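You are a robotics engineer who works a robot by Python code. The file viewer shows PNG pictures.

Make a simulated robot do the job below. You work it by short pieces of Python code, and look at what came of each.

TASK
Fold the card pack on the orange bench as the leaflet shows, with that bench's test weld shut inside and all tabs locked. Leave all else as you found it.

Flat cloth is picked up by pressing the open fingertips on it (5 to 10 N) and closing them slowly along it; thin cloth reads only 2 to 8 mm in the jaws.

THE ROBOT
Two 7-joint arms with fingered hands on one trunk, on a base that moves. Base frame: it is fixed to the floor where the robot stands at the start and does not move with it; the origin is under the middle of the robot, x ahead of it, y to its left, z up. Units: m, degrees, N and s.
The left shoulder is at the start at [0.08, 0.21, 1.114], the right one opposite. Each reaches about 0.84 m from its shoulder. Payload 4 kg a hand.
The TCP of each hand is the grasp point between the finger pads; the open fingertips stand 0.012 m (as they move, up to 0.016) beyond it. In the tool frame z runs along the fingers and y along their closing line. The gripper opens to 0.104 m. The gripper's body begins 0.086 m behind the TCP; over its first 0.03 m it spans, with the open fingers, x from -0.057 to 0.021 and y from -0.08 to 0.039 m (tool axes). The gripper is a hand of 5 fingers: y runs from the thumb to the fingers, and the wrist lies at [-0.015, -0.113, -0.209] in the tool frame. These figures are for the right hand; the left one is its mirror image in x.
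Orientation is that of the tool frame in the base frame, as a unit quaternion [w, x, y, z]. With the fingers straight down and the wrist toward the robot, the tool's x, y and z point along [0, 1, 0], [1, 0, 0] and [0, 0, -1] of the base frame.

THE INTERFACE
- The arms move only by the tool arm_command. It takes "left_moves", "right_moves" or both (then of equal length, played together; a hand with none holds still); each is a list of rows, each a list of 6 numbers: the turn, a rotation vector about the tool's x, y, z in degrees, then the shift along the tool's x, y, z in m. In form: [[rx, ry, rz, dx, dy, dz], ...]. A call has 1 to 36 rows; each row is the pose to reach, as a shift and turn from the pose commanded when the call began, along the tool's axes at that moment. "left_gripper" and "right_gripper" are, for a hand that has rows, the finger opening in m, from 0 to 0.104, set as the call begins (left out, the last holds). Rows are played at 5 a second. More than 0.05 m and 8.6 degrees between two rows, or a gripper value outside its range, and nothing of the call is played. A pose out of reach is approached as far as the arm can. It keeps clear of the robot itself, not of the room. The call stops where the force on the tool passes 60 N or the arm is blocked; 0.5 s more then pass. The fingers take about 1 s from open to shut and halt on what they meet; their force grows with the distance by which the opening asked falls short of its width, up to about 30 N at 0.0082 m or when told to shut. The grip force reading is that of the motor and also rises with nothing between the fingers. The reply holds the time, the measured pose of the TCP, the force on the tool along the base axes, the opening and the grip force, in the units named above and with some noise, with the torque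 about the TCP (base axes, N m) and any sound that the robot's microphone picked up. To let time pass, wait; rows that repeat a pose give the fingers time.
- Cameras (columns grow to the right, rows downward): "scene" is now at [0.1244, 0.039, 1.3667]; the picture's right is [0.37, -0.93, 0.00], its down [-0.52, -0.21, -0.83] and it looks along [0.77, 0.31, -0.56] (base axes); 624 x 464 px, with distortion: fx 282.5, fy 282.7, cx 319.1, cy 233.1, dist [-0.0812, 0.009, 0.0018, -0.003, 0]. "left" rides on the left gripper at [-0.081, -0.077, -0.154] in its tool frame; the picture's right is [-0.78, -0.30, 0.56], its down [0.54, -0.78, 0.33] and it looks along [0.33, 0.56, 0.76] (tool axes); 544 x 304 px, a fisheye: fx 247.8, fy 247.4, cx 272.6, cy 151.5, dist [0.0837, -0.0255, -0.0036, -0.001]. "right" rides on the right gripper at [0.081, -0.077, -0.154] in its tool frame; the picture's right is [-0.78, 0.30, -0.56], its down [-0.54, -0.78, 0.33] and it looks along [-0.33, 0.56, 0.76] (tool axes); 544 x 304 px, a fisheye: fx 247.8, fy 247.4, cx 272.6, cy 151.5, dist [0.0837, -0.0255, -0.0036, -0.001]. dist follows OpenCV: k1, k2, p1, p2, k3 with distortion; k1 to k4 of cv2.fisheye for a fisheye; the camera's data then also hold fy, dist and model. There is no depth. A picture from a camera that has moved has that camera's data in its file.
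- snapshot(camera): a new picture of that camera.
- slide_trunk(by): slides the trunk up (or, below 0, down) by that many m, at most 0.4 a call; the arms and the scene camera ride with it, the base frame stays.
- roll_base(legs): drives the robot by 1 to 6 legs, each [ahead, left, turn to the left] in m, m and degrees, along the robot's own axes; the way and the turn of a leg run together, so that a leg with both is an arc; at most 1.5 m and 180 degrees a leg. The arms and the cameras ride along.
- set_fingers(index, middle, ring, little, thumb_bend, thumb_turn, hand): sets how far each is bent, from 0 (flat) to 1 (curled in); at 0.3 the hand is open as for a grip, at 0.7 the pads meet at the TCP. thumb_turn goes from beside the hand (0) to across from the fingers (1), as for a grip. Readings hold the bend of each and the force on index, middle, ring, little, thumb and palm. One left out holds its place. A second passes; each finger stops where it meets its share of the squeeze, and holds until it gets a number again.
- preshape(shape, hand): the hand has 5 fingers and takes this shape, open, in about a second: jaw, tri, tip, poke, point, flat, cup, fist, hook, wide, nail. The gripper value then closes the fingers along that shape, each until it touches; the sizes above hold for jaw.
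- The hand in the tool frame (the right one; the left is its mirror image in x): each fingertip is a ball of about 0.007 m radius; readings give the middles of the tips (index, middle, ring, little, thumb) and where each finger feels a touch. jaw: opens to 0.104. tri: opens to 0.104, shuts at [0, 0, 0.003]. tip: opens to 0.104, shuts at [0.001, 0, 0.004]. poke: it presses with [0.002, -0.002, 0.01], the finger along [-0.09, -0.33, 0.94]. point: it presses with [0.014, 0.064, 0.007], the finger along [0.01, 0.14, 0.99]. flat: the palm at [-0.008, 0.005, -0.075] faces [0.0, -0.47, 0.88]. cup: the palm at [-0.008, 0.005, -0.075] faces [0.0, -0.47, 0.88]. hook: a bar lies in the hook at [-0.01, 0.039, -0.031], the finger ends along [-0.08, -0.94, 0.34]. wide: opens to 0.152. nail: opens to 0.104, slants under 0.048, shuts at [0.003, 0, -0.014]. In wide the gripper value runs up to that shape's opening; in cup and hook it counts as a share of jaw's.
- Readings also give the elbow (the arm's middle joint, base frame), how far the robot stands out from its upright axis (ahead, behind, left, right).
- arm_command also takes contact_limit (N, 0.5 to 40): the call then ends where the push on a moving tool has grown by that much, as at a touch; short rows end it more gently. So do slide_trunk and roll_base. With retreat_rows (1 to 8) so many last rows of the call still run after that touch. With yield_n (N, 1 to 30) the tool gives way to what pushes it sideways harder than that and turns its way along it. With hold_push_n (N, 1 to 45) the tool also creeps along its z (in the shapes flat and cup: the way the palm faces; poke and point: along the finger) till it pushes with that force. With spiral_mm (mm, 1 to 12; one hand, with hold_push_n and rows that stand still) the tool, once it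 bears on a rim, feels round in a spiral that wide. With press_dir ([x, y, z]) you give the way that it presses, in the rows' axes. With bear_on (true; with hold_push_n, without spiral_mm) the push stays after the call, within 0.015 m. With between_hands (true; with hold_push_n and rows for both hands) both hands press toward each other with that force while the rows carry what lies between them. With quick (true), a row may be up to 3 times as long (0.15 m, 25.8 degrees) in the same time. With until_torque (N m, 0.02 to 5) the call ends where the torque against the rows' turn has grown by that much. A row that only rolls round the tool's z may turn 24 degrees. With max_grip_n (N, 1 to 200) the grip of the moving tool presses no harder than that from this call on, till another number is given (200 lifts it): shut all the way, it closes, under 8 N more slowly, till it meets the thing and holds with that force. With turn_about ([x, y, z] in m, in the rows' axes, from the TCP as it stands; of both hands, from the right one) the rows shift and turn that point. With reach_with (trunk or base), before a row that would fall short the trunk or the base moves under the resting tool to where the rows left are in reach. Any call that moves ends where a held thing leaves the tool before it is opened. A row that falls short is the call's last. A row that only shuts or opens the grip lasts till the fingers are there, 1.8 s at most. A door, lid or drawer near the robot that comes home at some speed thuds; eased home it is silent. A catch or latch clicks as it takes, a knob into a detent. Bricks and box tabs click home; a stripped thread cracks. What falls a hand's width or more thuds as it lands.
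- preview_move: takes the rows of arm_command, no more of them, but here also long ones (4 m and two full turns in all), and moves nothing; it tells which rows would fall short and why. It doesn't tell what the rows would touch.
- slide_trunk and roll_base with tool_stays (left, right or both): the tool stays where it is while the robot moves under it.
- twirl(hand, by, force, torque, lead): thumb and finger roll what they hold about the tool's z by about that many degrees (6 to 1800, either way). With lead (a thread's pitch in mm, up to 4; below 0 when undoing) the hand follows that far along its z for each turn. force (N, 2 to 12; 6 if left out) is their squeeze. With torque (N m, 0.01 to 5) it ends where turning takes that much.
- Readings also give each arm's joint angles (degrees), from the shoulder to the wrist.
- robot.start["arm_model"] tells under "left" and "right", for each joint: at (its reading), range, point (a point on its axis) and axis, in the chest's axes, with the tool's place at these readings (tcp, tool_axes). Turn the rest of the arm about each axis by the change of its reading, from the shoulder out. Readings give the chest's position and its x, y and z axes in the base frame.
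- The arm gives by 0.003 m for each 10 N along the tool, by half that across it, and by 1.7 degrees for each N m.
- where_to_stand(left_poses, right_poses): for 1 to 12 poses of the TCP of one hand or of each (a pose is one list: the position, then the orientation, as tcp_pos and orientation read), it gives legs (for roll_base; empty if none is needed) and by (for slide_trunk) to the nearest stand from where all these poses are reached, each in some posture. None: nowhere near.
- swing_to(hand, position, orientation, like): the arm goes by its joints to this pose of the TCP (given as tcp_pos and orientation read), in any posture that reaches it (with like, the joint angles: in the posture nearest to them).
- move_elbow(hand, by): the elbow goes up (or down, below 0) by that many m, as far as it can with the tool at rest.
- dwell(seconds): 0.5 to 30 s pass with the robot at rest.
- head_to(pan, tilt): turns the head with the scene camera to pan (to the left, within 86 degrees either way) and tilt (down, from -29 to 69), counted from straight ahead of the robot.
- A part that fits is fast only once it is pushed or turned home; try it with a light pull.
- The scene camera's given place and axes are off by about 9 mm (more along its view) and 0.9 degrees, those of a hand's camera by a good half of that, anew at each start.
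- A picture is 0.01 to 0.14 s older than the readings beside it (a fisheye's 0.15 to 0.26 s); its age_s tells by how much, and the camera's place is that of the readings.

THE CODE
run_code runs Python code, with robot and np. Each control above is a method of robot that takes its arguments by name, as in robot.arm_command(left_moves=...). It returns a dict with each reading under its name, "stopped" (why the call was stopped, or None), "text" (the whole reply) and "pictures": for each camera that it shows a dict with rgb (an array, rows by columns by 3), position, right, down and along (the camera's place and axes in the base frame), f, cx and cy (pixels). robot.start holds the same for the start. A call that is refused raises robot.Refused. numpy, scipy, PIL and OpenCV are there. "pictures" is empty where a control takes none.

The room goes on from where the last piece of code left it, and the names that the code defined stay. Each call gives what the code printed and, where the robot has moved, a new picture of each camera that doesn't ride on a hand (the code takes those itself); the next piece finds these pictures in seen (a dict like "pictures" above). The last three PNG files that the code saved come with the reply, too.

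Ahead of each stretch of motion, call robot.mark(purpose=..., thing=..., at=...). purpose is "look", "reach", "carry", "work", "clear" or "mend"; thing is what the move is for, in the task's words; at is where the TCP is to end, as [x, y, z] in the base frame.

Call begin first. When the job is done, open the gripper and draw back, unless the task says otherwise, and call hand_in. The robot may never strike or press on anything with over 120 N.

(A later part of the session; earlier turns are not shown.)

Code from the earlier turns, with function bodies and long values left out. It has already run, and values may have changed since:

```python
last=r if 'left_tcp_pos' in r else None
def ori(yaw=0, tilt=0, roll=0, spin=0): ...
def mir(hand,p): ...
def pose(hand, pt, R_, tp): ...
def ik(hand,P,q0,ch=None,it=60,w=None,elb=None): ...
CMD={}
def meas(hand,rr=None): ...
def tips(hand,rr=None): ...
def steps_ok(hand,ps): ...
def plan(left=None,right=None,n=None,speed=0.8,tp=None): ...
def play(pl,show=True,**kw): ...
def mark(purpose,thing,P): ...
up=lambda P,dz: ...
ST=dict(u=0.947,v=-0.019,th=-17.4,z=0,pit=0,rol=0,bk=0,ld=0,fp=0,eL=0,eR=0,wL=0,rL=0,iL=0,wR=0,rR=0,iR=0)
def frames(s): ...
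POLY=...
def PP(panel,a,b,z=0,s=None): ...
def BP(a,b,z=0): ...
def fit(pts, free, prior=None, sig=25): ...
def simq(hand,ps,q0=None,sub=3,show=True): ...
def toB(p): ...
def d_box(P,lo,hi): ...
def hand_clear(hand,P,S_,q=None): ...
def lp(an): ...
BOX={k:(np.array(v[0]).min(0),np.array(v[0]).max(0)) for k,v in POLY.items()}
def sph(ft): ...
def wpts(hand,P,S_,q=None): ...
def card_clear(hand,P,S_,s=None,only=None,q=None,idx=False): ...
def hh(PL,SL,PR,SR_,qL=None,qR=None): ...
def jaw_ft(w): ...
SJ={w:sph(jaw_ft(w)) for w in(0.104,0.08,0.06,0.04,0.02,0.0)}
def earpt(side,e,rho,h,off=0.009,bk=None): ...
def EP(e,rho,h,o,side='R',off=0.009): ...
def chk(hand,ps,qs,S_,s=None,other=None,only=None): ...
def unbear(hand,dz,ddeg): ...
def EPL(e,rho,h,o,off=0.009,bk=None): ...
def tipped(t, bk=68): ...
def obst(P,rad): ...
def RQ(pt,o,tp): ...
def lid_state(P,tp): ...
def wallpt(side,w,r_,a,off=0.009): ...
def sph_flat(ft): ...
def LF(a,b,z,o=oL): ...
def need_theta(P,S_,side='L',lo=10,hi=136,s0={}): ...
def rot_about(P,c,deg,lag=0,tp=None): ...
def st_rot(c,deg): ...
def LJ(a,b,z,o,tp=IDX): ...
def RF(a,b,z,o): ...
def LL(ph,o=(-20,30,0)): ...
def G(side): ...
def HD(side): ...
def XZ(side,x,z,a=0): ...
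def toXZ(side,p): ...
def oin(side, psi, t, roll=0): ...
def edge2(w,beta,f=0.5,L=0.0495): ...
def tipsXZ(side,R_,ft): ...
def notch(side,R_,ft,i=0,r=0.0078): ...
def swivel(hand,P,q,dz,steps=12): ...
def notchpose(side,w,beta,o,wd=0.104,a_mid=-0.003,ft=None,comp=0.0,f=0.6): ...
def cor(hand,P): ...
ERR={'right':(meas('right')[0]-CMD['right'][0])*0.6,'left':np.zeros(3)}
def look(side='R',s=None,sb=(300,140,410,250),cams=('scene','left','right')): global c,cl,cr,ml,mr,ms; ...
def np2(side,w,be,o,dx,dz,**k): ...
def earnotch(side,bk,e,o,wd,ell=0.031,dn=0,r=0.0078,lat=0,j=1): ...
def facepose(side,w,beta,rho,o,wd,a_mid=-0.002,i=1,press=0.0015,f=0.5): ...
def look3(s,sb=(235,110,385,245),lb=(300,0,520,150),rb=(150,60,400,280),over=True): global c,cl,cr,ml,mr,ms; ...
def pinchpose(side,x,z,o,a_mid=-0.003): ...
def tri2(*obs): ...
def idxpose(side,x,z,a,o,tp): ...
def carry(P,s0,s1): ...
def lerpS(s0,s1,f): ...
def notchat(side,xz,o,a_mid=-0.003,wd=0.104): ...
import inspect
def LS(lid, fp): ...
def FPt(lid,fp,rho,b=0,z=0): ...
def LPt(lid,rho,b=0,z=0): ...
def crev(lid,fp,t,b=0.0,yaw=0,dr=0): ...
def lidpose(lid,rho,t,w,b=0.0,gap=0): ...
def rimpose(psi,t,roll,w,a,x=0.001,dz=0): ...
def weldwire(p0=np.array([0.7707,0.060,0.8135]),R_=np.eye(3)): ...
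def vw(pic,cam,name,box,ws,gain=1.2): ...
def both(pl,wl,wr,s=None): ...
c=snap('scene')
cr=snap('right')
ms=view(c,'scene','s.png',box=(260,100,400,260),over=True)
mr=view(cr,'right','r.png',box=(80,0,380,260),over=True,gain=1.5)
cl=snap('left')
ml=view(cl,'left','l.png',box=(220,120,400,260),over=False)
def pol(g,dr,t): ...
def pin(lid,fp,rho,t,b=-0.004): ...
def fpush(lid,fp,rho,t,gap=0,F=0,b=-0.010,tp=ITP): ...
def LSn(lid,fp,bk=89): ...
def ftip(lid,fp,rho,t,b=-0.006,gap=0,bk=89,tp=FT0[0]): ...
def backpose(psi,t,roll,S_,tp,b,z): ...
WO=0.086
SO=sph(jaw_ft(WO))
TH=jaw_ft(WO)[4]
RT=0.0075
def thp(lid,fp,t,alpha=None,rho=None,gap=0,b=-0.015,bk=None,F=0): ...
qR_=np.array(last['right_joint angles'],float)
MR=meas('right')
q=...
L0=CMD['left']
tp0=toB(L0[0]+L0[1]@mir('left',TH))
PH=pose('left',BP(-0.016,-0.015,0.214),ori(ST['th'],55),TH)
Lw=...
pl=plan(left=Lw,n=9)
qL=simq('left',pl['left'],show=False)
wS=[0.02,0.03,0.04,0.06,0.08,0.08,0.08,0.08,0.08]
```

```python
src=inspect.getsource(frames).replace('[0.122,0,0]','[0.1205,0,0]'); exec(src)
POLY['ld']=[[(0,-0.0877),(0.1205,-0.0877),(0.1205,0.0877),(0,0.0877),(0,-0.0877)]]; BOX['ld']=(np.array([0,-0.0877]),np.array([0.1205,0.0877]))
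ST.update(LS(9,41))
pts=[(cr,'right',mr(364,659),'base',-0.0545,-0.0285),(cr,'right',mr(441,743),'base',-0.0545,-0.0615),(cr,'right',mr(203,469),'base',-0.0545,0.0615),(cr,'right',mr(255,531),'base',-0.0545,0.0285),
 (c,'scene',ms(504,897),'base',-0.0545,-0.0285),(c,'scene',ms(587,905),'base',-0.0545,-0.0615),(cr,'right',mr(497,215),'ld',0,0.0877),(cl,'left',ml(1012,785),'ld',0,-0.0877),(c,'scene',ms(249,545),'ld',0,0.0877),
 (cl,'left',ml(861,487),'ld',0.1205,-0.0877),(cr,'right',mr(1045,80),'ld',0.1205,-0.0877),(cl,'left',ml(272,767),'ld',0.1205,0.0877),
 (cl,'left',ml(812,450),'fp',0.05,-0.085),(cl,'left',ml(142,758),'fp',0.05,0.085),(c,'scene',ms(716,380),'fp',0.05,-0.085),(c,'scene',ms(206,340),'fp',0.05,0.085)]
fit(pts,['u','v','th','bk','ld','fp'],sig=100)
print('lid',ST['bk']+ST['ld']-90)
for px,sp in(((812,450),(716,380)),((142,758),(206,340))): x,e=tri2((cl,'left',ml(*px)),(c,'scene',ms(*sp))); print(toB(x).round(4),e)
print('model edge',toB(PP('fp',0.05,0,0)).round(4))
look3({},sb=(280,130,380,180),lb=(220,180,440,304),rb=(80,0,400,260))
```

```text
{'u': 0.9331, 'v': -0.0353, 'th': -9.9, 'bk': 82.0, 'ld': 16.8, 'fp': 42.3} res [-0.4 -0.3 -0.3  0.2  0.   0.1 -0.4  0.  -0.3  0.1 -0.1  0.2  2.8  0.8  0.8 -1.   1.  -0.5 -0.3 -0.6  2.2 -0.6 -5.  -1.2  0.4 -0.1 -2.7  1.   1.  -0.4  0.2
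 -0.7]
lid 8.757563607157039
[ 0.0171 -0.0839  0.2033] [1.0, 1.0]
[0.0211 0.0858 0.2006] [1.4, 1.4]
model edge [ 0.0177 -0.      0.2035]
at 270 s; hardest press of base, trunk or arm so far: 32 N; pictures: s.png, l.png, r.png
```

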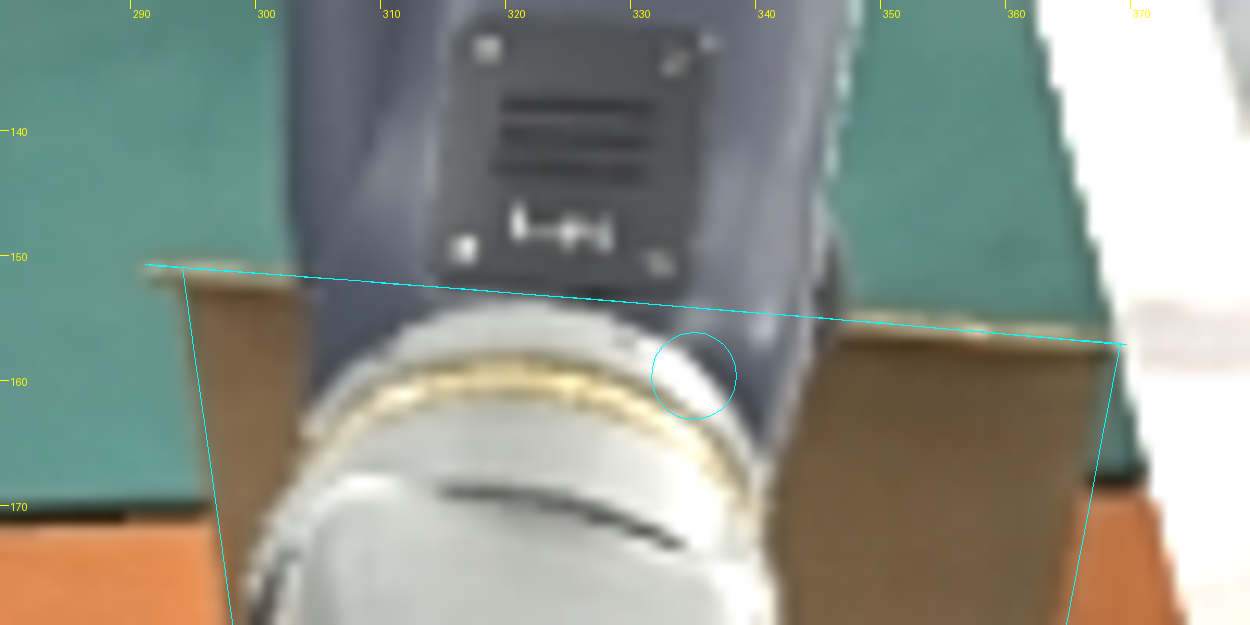

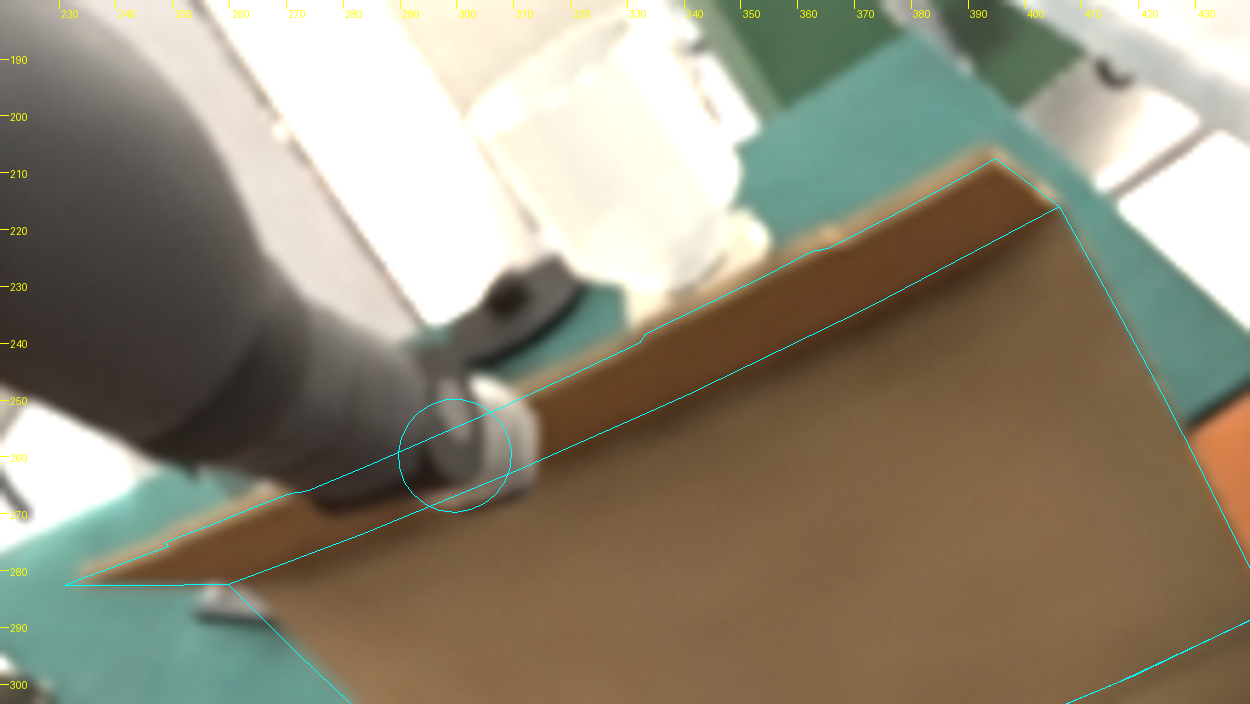

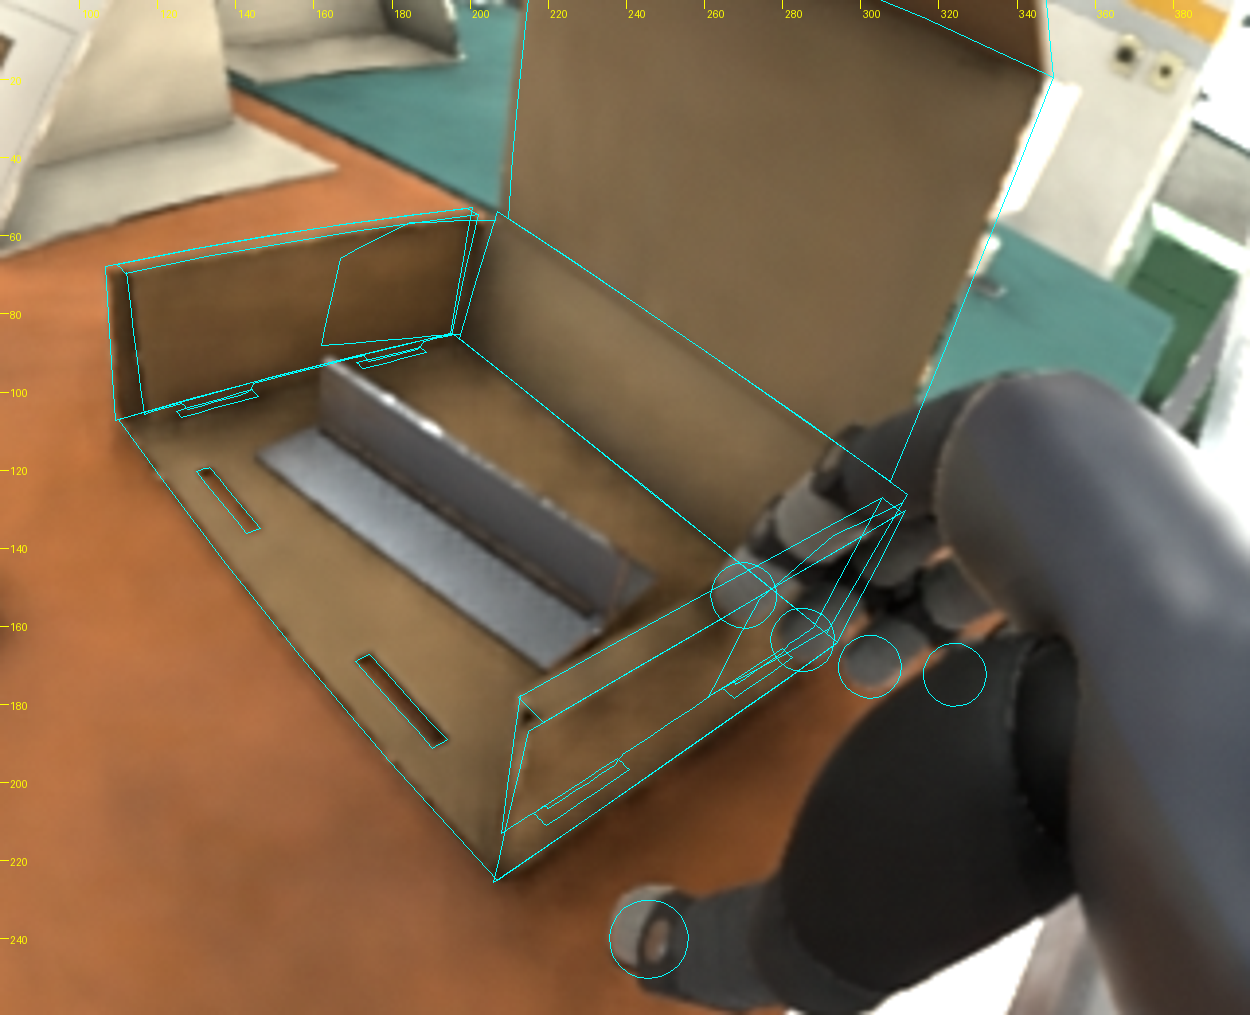

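```python
ST['th']=-9.6; ST['bk']=82.5; ST['ld']=16.3
ea=BP(1,0,0)-BP(0,0,0); eb=BP(0,1,0)-BP(0,0,0)
TH=np.array([0,-0.0506,0.0032]); RT=0.007; ERR['left']=np.array([0.0007,0.001,0.001])
A0,TF0,T0=55,51.1,55
def thr(lid,fp,t,F=0,b=-0.015,gap=0,slip=0):
    al=A0-(lid+fp-TF0)+(t-T0)
    P=thp(lid,fp,t,alpha=al,F=F,b=b,gap=gap) if al>0 else thp(lid,fp,t,rho=0.0495+RT*np.radians(al)-slip,F=F,b=b,gap=gap)
    return cor('left',P)
tc=lambda P: toB(P[0]+ERR['left']+P[1]@mir('left',TH)).round(4)[::2].tolist()
W_=[(10,47.5,55,1),(14,53,55,2),(20,59,55,2.7),(27,64,55,3)]
ps=[cor('left',pose('left',BP(a,-0.015,z),ori(ST['th'],55),TH)) for a,z in((-0.002,0.2195),(0.012,0.2205))]+[thr(8.8,42.3,55,gap=0.006),thr(8.8,42.3,55,gap=0.001)]+[thr(*w) for w in W_]
R0=CMD['right']; rs=[(R0[0]+[0,0,-d]+eb*d*0.1,R0[1]) for d in(0.002,0.005,0.008,0.009,0.009,0.009,0.009,0.009)]
print(steps_ok('left',ps),[tc(P) for P in ps])
W2=[(36,68,53),(47,71,48),(58,73,42),(68,75,37),(77,76,33),(84,77,31),(88,79,30)]
q=np.array(last['left_joint angles'],float); MR=meas('right')
for w in W_+W2:
    P=thr(*w[:3]); q,e=ik('left',P,q); s=LSn(w[0],w[1],ST['bk']); Fm=frames({**ST,**s})['fp']
    print(w[:3],tc(P),'rho',((P[0]+ERR['left']+P[1]@mir('left',TH)-Fm[0])@Fm[1])[0].round(4),'tip',toB(PP('fp',0.0515,0,0,{**ST,**s})).round(4)[::2],'hh',hh(P,SO,MR,SJ[0.06],q,qR_),card_clear('left',P,SO,s,['ld','base']),card_clear('right',MR,SJ[0.06],s,['ld','fp']))
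```

```text
True [[-0.002, 0.2195], [0.012, 0.2205], [0.016, 0.2166], [0.0173, 0.2118], [0.0121, 0.2055], [0.0002, 0.1962], [-0.0148, 0.1827], [-0.0293, 0.1667]]
(10, 47.5, 55) [0.0118, 0.2062] rho 0.0538 tip [0.0101 0.1994] hh 0.0617 {'base': 0.1971, 'ld': 0.0464} {'ld': 0.0554, 'fp': 0.0791}
(14, 53, 55) [-0.0005, 0.1975] rho 0.0529 tip [-0.0021  0.1901] hh 0.0535 {'base': 0.1884, 'ld': 0.0459} {'ld': 0.0523, 'fp': 0.0683}
(20, 59, 55) [-0.0159, 0.1842] rho 0.0517 tip [-0.0173  0.1761] hh 0.0443 {'base': 0.1752, 'ld': 0.0451} {'ld': 0.0474, 'fp': 0.0552}
(27, 64, 55) [-0.0307, 0.1683] rho 0.0503 tip [-0.0317  0.1595] hh 0.0378 {'base': 0.1592, 'ld': 0.0441} {'ld': 0.0414, 'fp': 0.0449}
(36, 68, 53) [-0.0456, 0.1475] rho 0.0485 tip [-0.0463  0.1381] hh 0.0361 {'base': 0.1385, 'ld': 0.0426} {'ld': 0.034, 'fp': 0.0386}
(47, 71, 48) [-0.0587, 0.1215] rho 0.0462 tip [-0.0591  0.111 ] hh 0.0364 {'base': 0.1125, 'ld': 0.0405} {'ld': 0.0231, 'fp': 0.0321}
(58, 73, 42) [-0.0667, 0.0949] rho 0.0439 tip [-0.0666  0.0831] hh 0.0354 {'base': 0.086, 'ld': 0.0382} {'ld': 0.0153, 'fp': 0.0281}
(68, 75, 37) [-0.0696, 0.0702] rho 0.0418 tip [-0.0682  0.0571] hh 0.0344 {'base': 0.0615, 'ld': 0.0362} {'ld': 0.0115, 'fp': 0.0301}
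(77, 76, 33) [-0.0691, 0.0485] rho 0.0401 tip [-0.0663  0.0343] hh 0.0355 {'base': 0.0398, 'ld': 0.0252} {'ld': 0.0081, 'fp': 0.0303}
(84, 77, 31) [-0.0665, 0.0318] rho 0.0389 tip [-0.0621  0.0169] hh 0.0396 {'base': 0.023, 'ld': 0.0143} {'ld': 0.0048, 'fp': 0.0292}
(88, 79, 30) [-0.0633, 0.0222] rho 0.038 tip [-0.0575  0.0071] hh 0.043 {'base': 0.0135, 'ld': 0.0073} {'ld': 0.0047, 'fp': 0.0294}
at 270 s; hardest press of base, trunk or arm so far: 32 N; pictures: none, as the robot has not moved
```

```python
mark('work','lid of the card pack',thr(90,81,30))
rr=play({'left':ps,'right':rs})
print(toB(tips('left')[4]).round(4),toXZ('R',tips('right')[0]).round(4))
look3(LSn(27,64,ST['bk']),sb=(260,100,400,260),lb=(200,120,500,304),rb=(80,0,400,260))
```

```text
t 272.9 stopped: None
  > right_touch: [[0.004, 0.0402, 0.0108], -, -, -, -]
  > left joints allow a turn about the tool's z of: [70.0, -180.0]
  > right joints allow a turn about the tool's z of: [170.0, -160.0]
  > hardest press of base, trunk or arm so far: 32 N
  > stops so far: 1
left [ 0.9298 -0.0511  1.0135] err [ 2.7 -0.4  2.1] 0.5deg F [-0.3 -0.2 -0.1] ff [0.0, 0.1, 0.0, 0.1, 0.1, 0.0] q [10, 75, -108, 96, -21, -82, 106] elb [0.73 0.29 1.12]
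right [ 0.8732 -0.1489  0.8493] err [ 0.9 -5.2 15.9] 3.9deg F [-0.7 -3.7 22.6] ff [22.7, 0.0, 0.1, 0.1, 0.0, 0.0] q [79, 43, -96, 97, 70, -35, -7] elb [ 0.46 -0.4   0.97]
[-0.0268 -0.0166  0.1677] [ 0.0009  0.0586 -0.0113]
at 273 s; hardest press of base, trunk or arm so far: 32 N; pictures: scene, s.png, l.png, r.png
```

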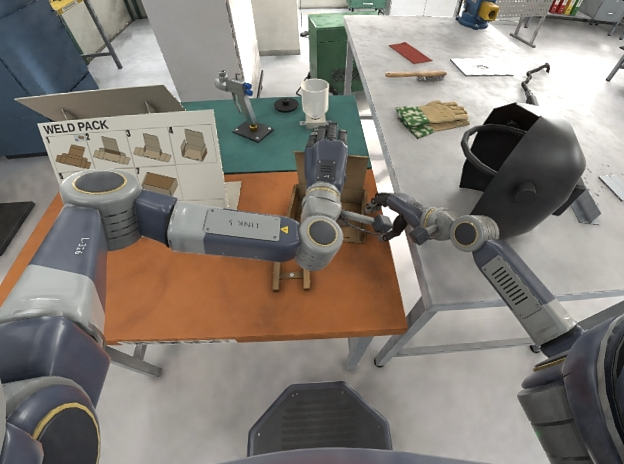

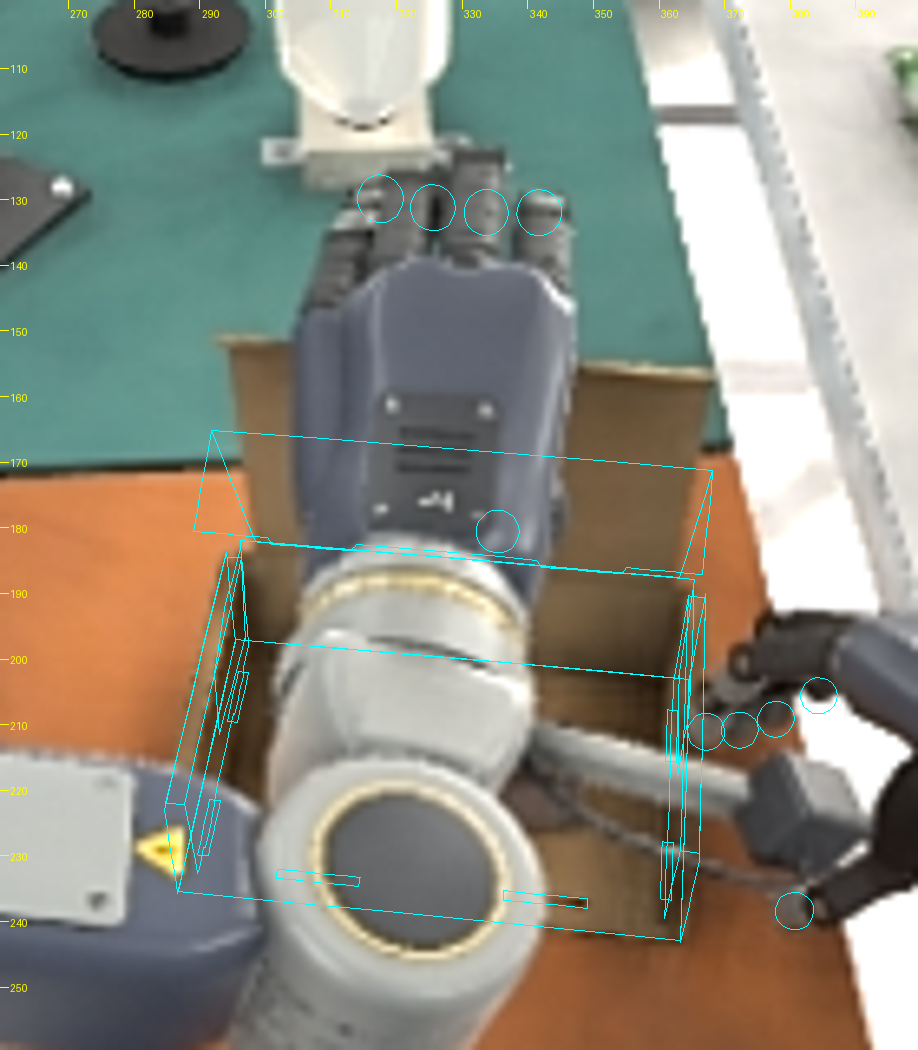

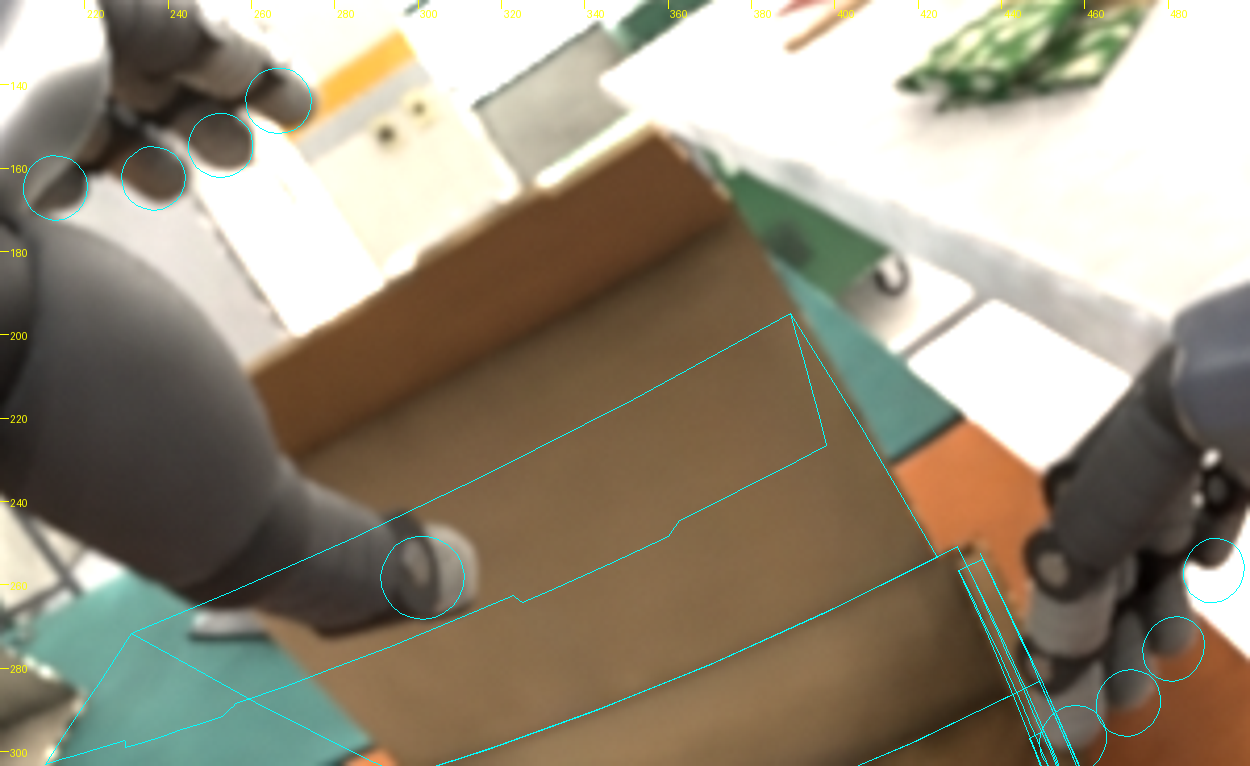

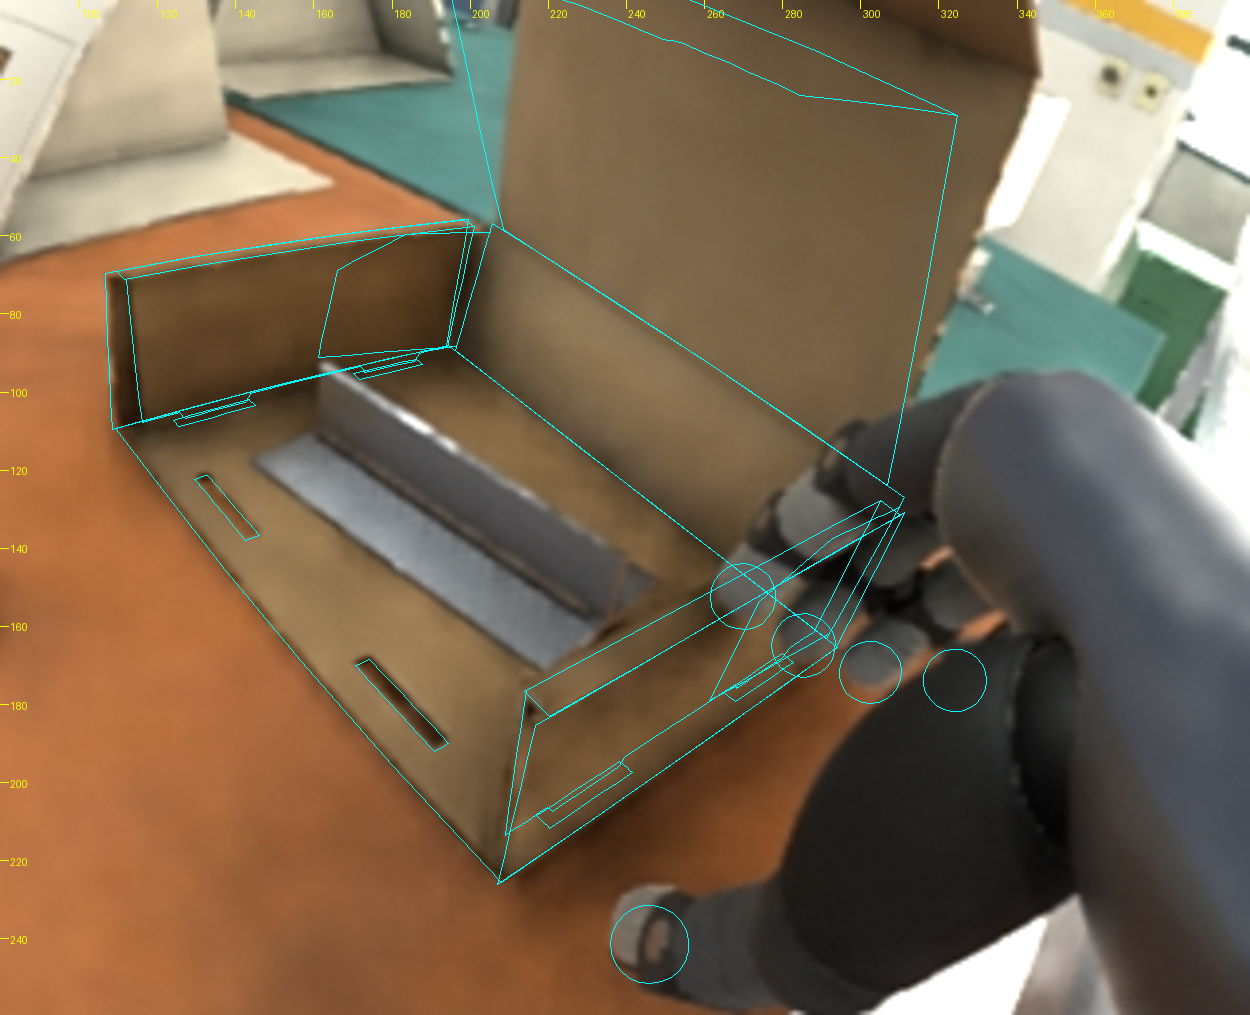

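```python
ERR['left']=np.array([0.001,0.001,0.001])
A0=45
PH=thr(8.8,42.3,55,gap=0.003); print(tc(PH))
pp=lambda a,z,t=55,b=-0.015: cor('left',pose('left',BP(a,b,z),ori(ST['th'],t),TH))
ps=[pp(-0.021,0.184),pp(-0.011,0.205),pp(0.003,0.218),pp(0.0145,0.219),up(PH,0.001),PH]
mark('mend','front flap of the lid',PH)
rr=play({'left':ps})
print(toB(tips('left')[4]).round(4),np.array(last['left_fingertips'])[4],toXZ('R',tips('right')[0]).round(4))
look3({},sb=(280,130,380,180),lb=(240,200,380,300),rb=(150,0,400,100))
```

```text
[0.0185, 0.2141]
t 274.5 stopped: None
  > right_touch: [[0.0042, 0.0402, 0.011], -, -, -, -]
  > left joints allow a turn about the tool's z of: [70.0, -150.0]
  > hardest press of base, trunk or arm so far: 32 N
  > stops so far: 1
left [ 0.975  -0.0573  1.0591] err [1.1 1.3 0.3] 0.4deg F [-0.1 -0.6  0. ] ff [0.0, 0.1, 0.0, 0.1, 0.0, 0.0] q [9, 81, -102, 91, -14, -75, 103] elb [0.73 0.29 1.15]
right [ 0.8733 -0.1489  0.8494] err [ 1.  -5.1 16. ] 3.9deg F [ 0.2 -2.6 22.7] ff [22.4, 0.0, 0.0, 0.0, 0.0, 0.0] q [79, 43, -96, 97, 70, -35, -8] elb [ 0.46 -0.4   0.97]
[ 0.0189 -0.0152  0.2132] [-0.0002 -0.0506  0.0038] [ 0.0008  0.0587 -0.0112]
at 275 s; hardest press of base, trunk or arm so far: 32 N; pictures: scene, s.png, l.png, r.png
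```

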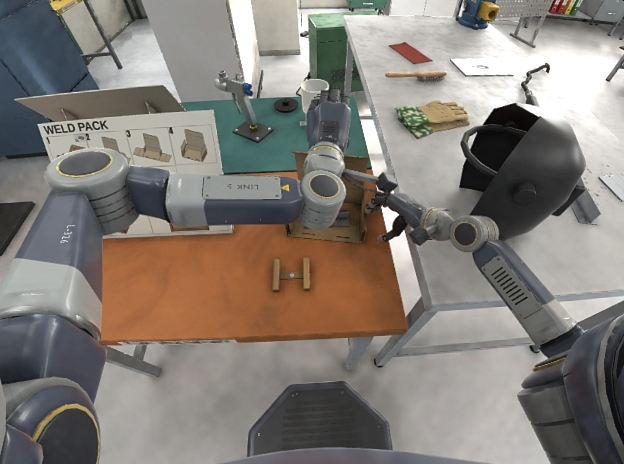

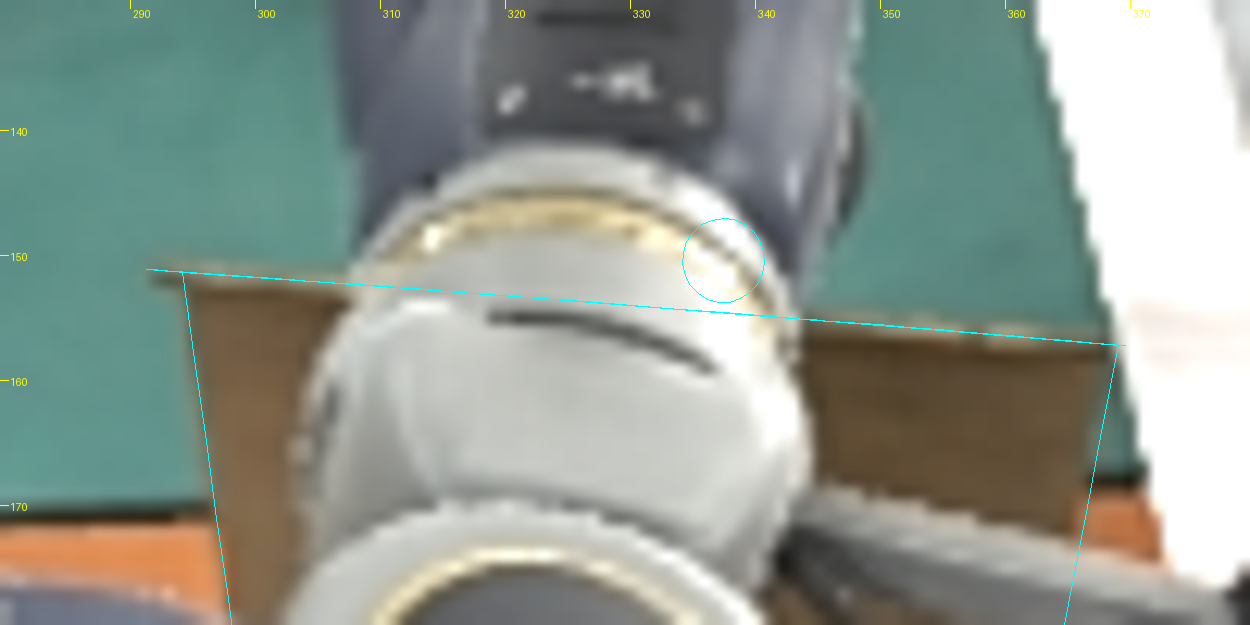

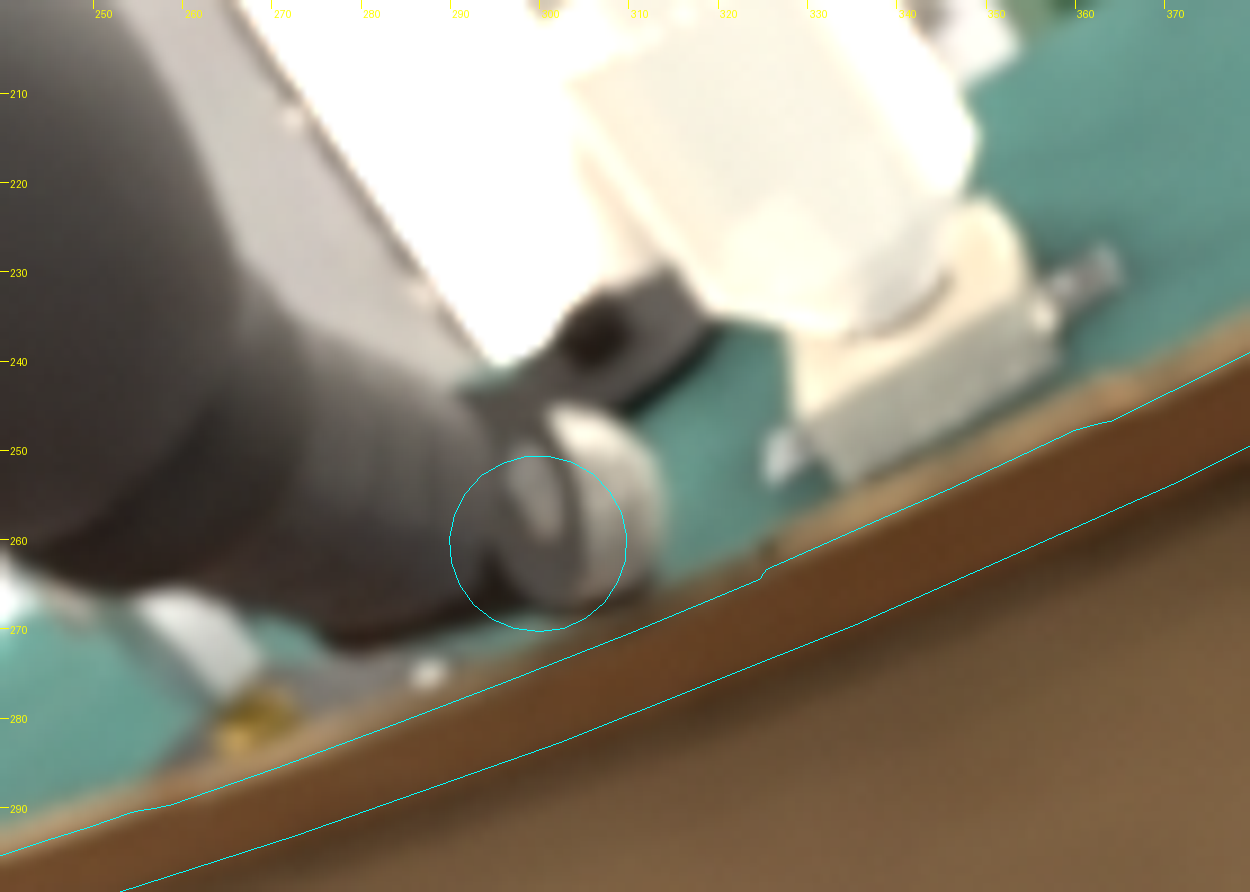

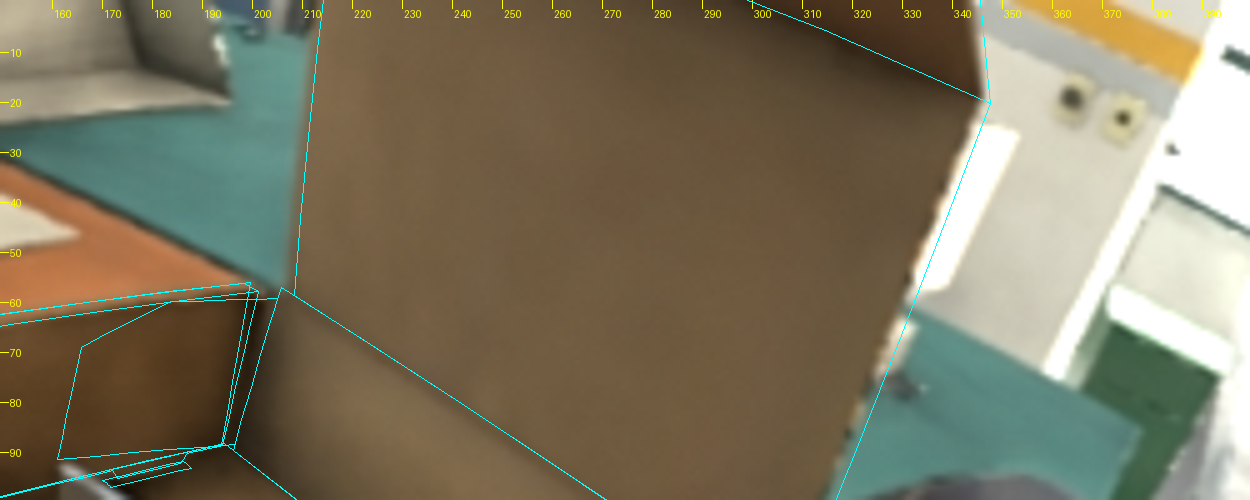

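```python
ps=[pp(0.0172,0.2122),pp(0.0172,0.2092),pp(0.0174,0.2055),pp(0.0172,0.2015),pp(0.0160,0.1975),pp(0.0140,0.1940)]
mark('work','lid of the card pack',thr(90,81,30))
rr=play({'left':ps})
print(toB(tips('left')[4]).round(4),np.array(last['left_fingertips'])[4],toXZ('R',tips('right')[0]).round(4))
look3(LSn(9,62,ST['bk']),sb=(280,130,380,200),lb=(220,170,440,304),rb=(150,0,400,140))
```

```text
t 276.2 stopped: None
  > left_touch: [-, -, -, -, [-0.0042, -0.0578, 0.0012]]
  > right_touch: [[0.003, 0.0404, 0.0109], -, -, -, -]
  > left joints allow a turn about the tool's z of: [80.0, -150.0]
  > hardest press of base, trunk or arm so far: 32 N
  > stops so far: 1
left [ 0.9702 -0.0568  1.0388] err [0.7 1.  0.1] 0.5deg F [-0.2 -0.   1.5] ff [0.1, 0.0, 0.0, 0.0, 1.1, 0.0] q [9, 80, -104, 90, -16, -76, 105] elb [0.73 0.29 1.13]
right [ 0.8734 -0.1487  0.8497] err [ 1.1 -4.9 16.3] 4.0deg F [ 1.2 -1.8 23.4] ff [22.6, 0.0, 0.0, 0.0, 0.0, 0.0] q [79, 43, -96, 97, 70, -35, -7] elb [ 0.46 -0.4   0.97]
[ 0.0135 -0.0157  0.193 ] [-0.0004 -0.0508  0.0034] [ 0.0014  0.0589 -0.0113]
at 276 s; hardest press of base, trunk or arm so far: 32 N; pictures: scene, s.png, l.png, r.png
```

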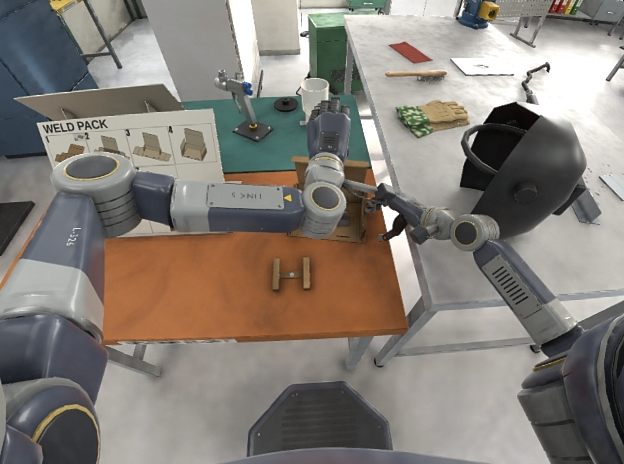

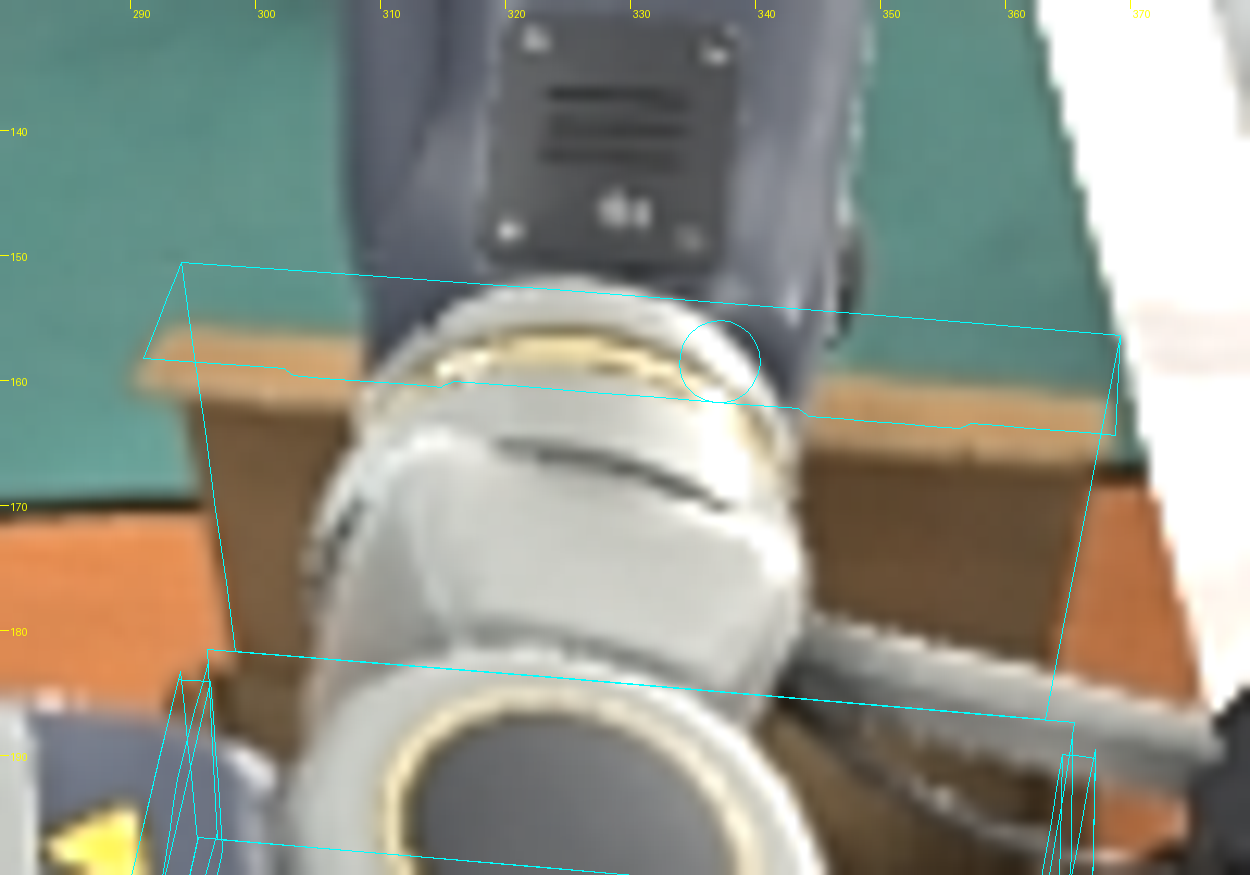

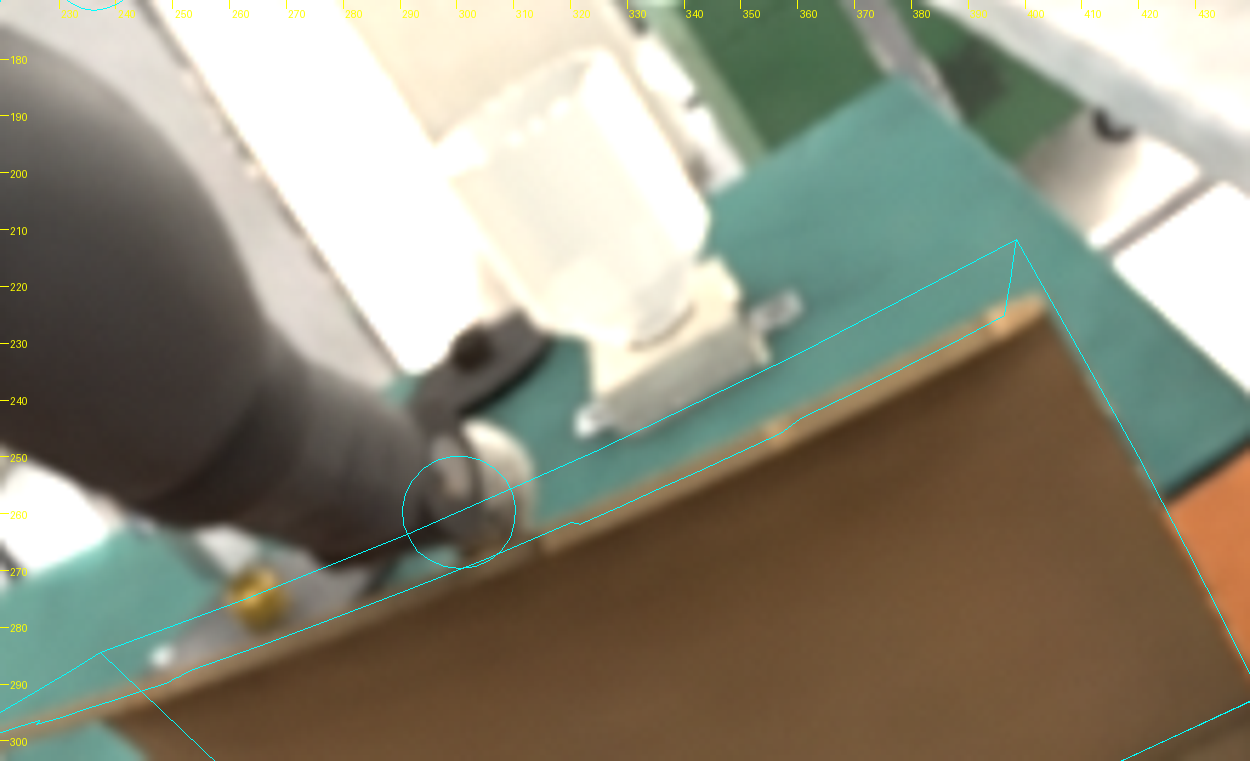

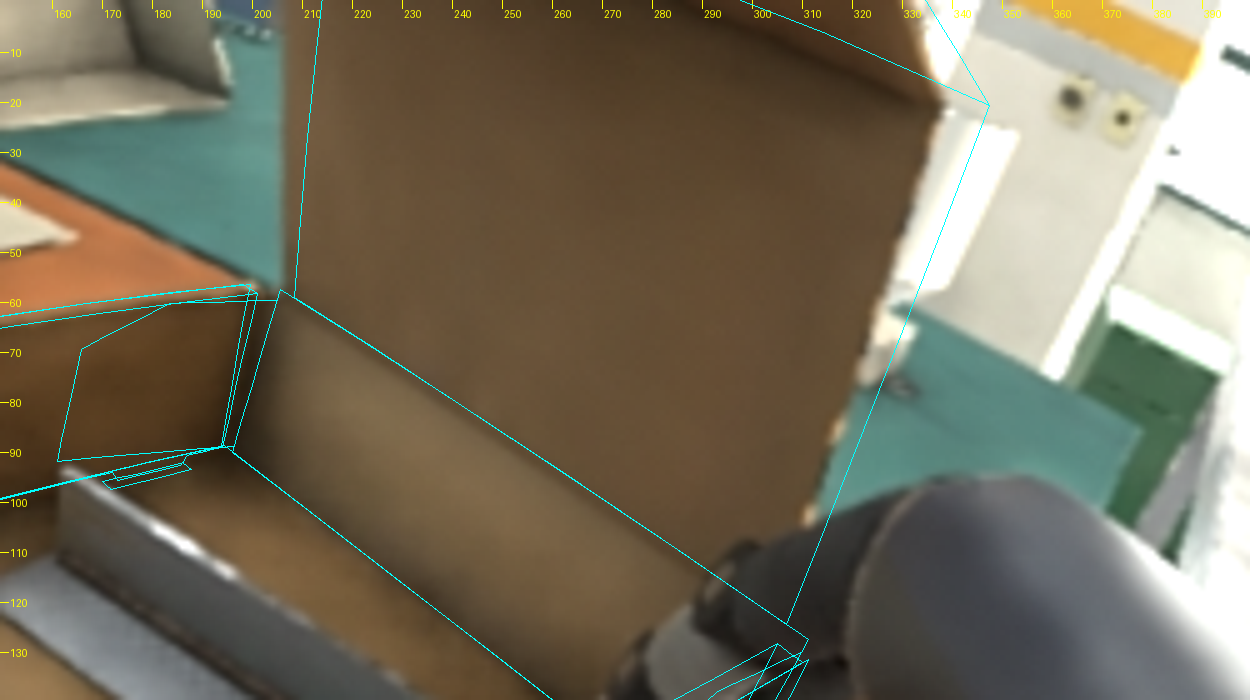

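```python
ST.update(LSn(15.5,48,ST['bk']))
pts=[(cr,'right',mr(941,106),'ld',0.1205,-0.0877),(cl,'left',ml(1045,305),'ld',0.1205,-0.0877),(c,'scene',ms(172,328),'ld',0.1205,0.0877),(c,'scene',ms(1118,402),'ld',0.1205,-0.0877),
 (cl,'left',ml(1000,328),'fp',0.049,-0.085),(c,'scene',ms(1116,466),'fp',0.049,-0.085),(c,'scene',ms(134,388),'fp',0.049,0.085)]
fit(pts,['ld','fp'],sig=100)
print('lid',ST['bk']+ST['ld']-90)
Fm=frames(ST)['fp']; print(((tips('left')[4]-Fm[0])@Fm[1]).round(4))
look3({},sb=(280,130,380,200),lb=(220,170,440,304),rb=(150,0,400,140))
```

```text
{'ld': 23.9, 'fp': 44.1} res [ 1.5  1.7  0.5  0.4 -0.3  0.  -0.1  0.1  0.3  0.3  0.2 -0.8 -0.2 -0.9]
lid 16.36919236458982
[ 0.0355 -0.0157 -0.0079]
at 276 s; hardest press of base, trunk or arm so far: 32 N; pictures: s.png, l.png, r.png
```

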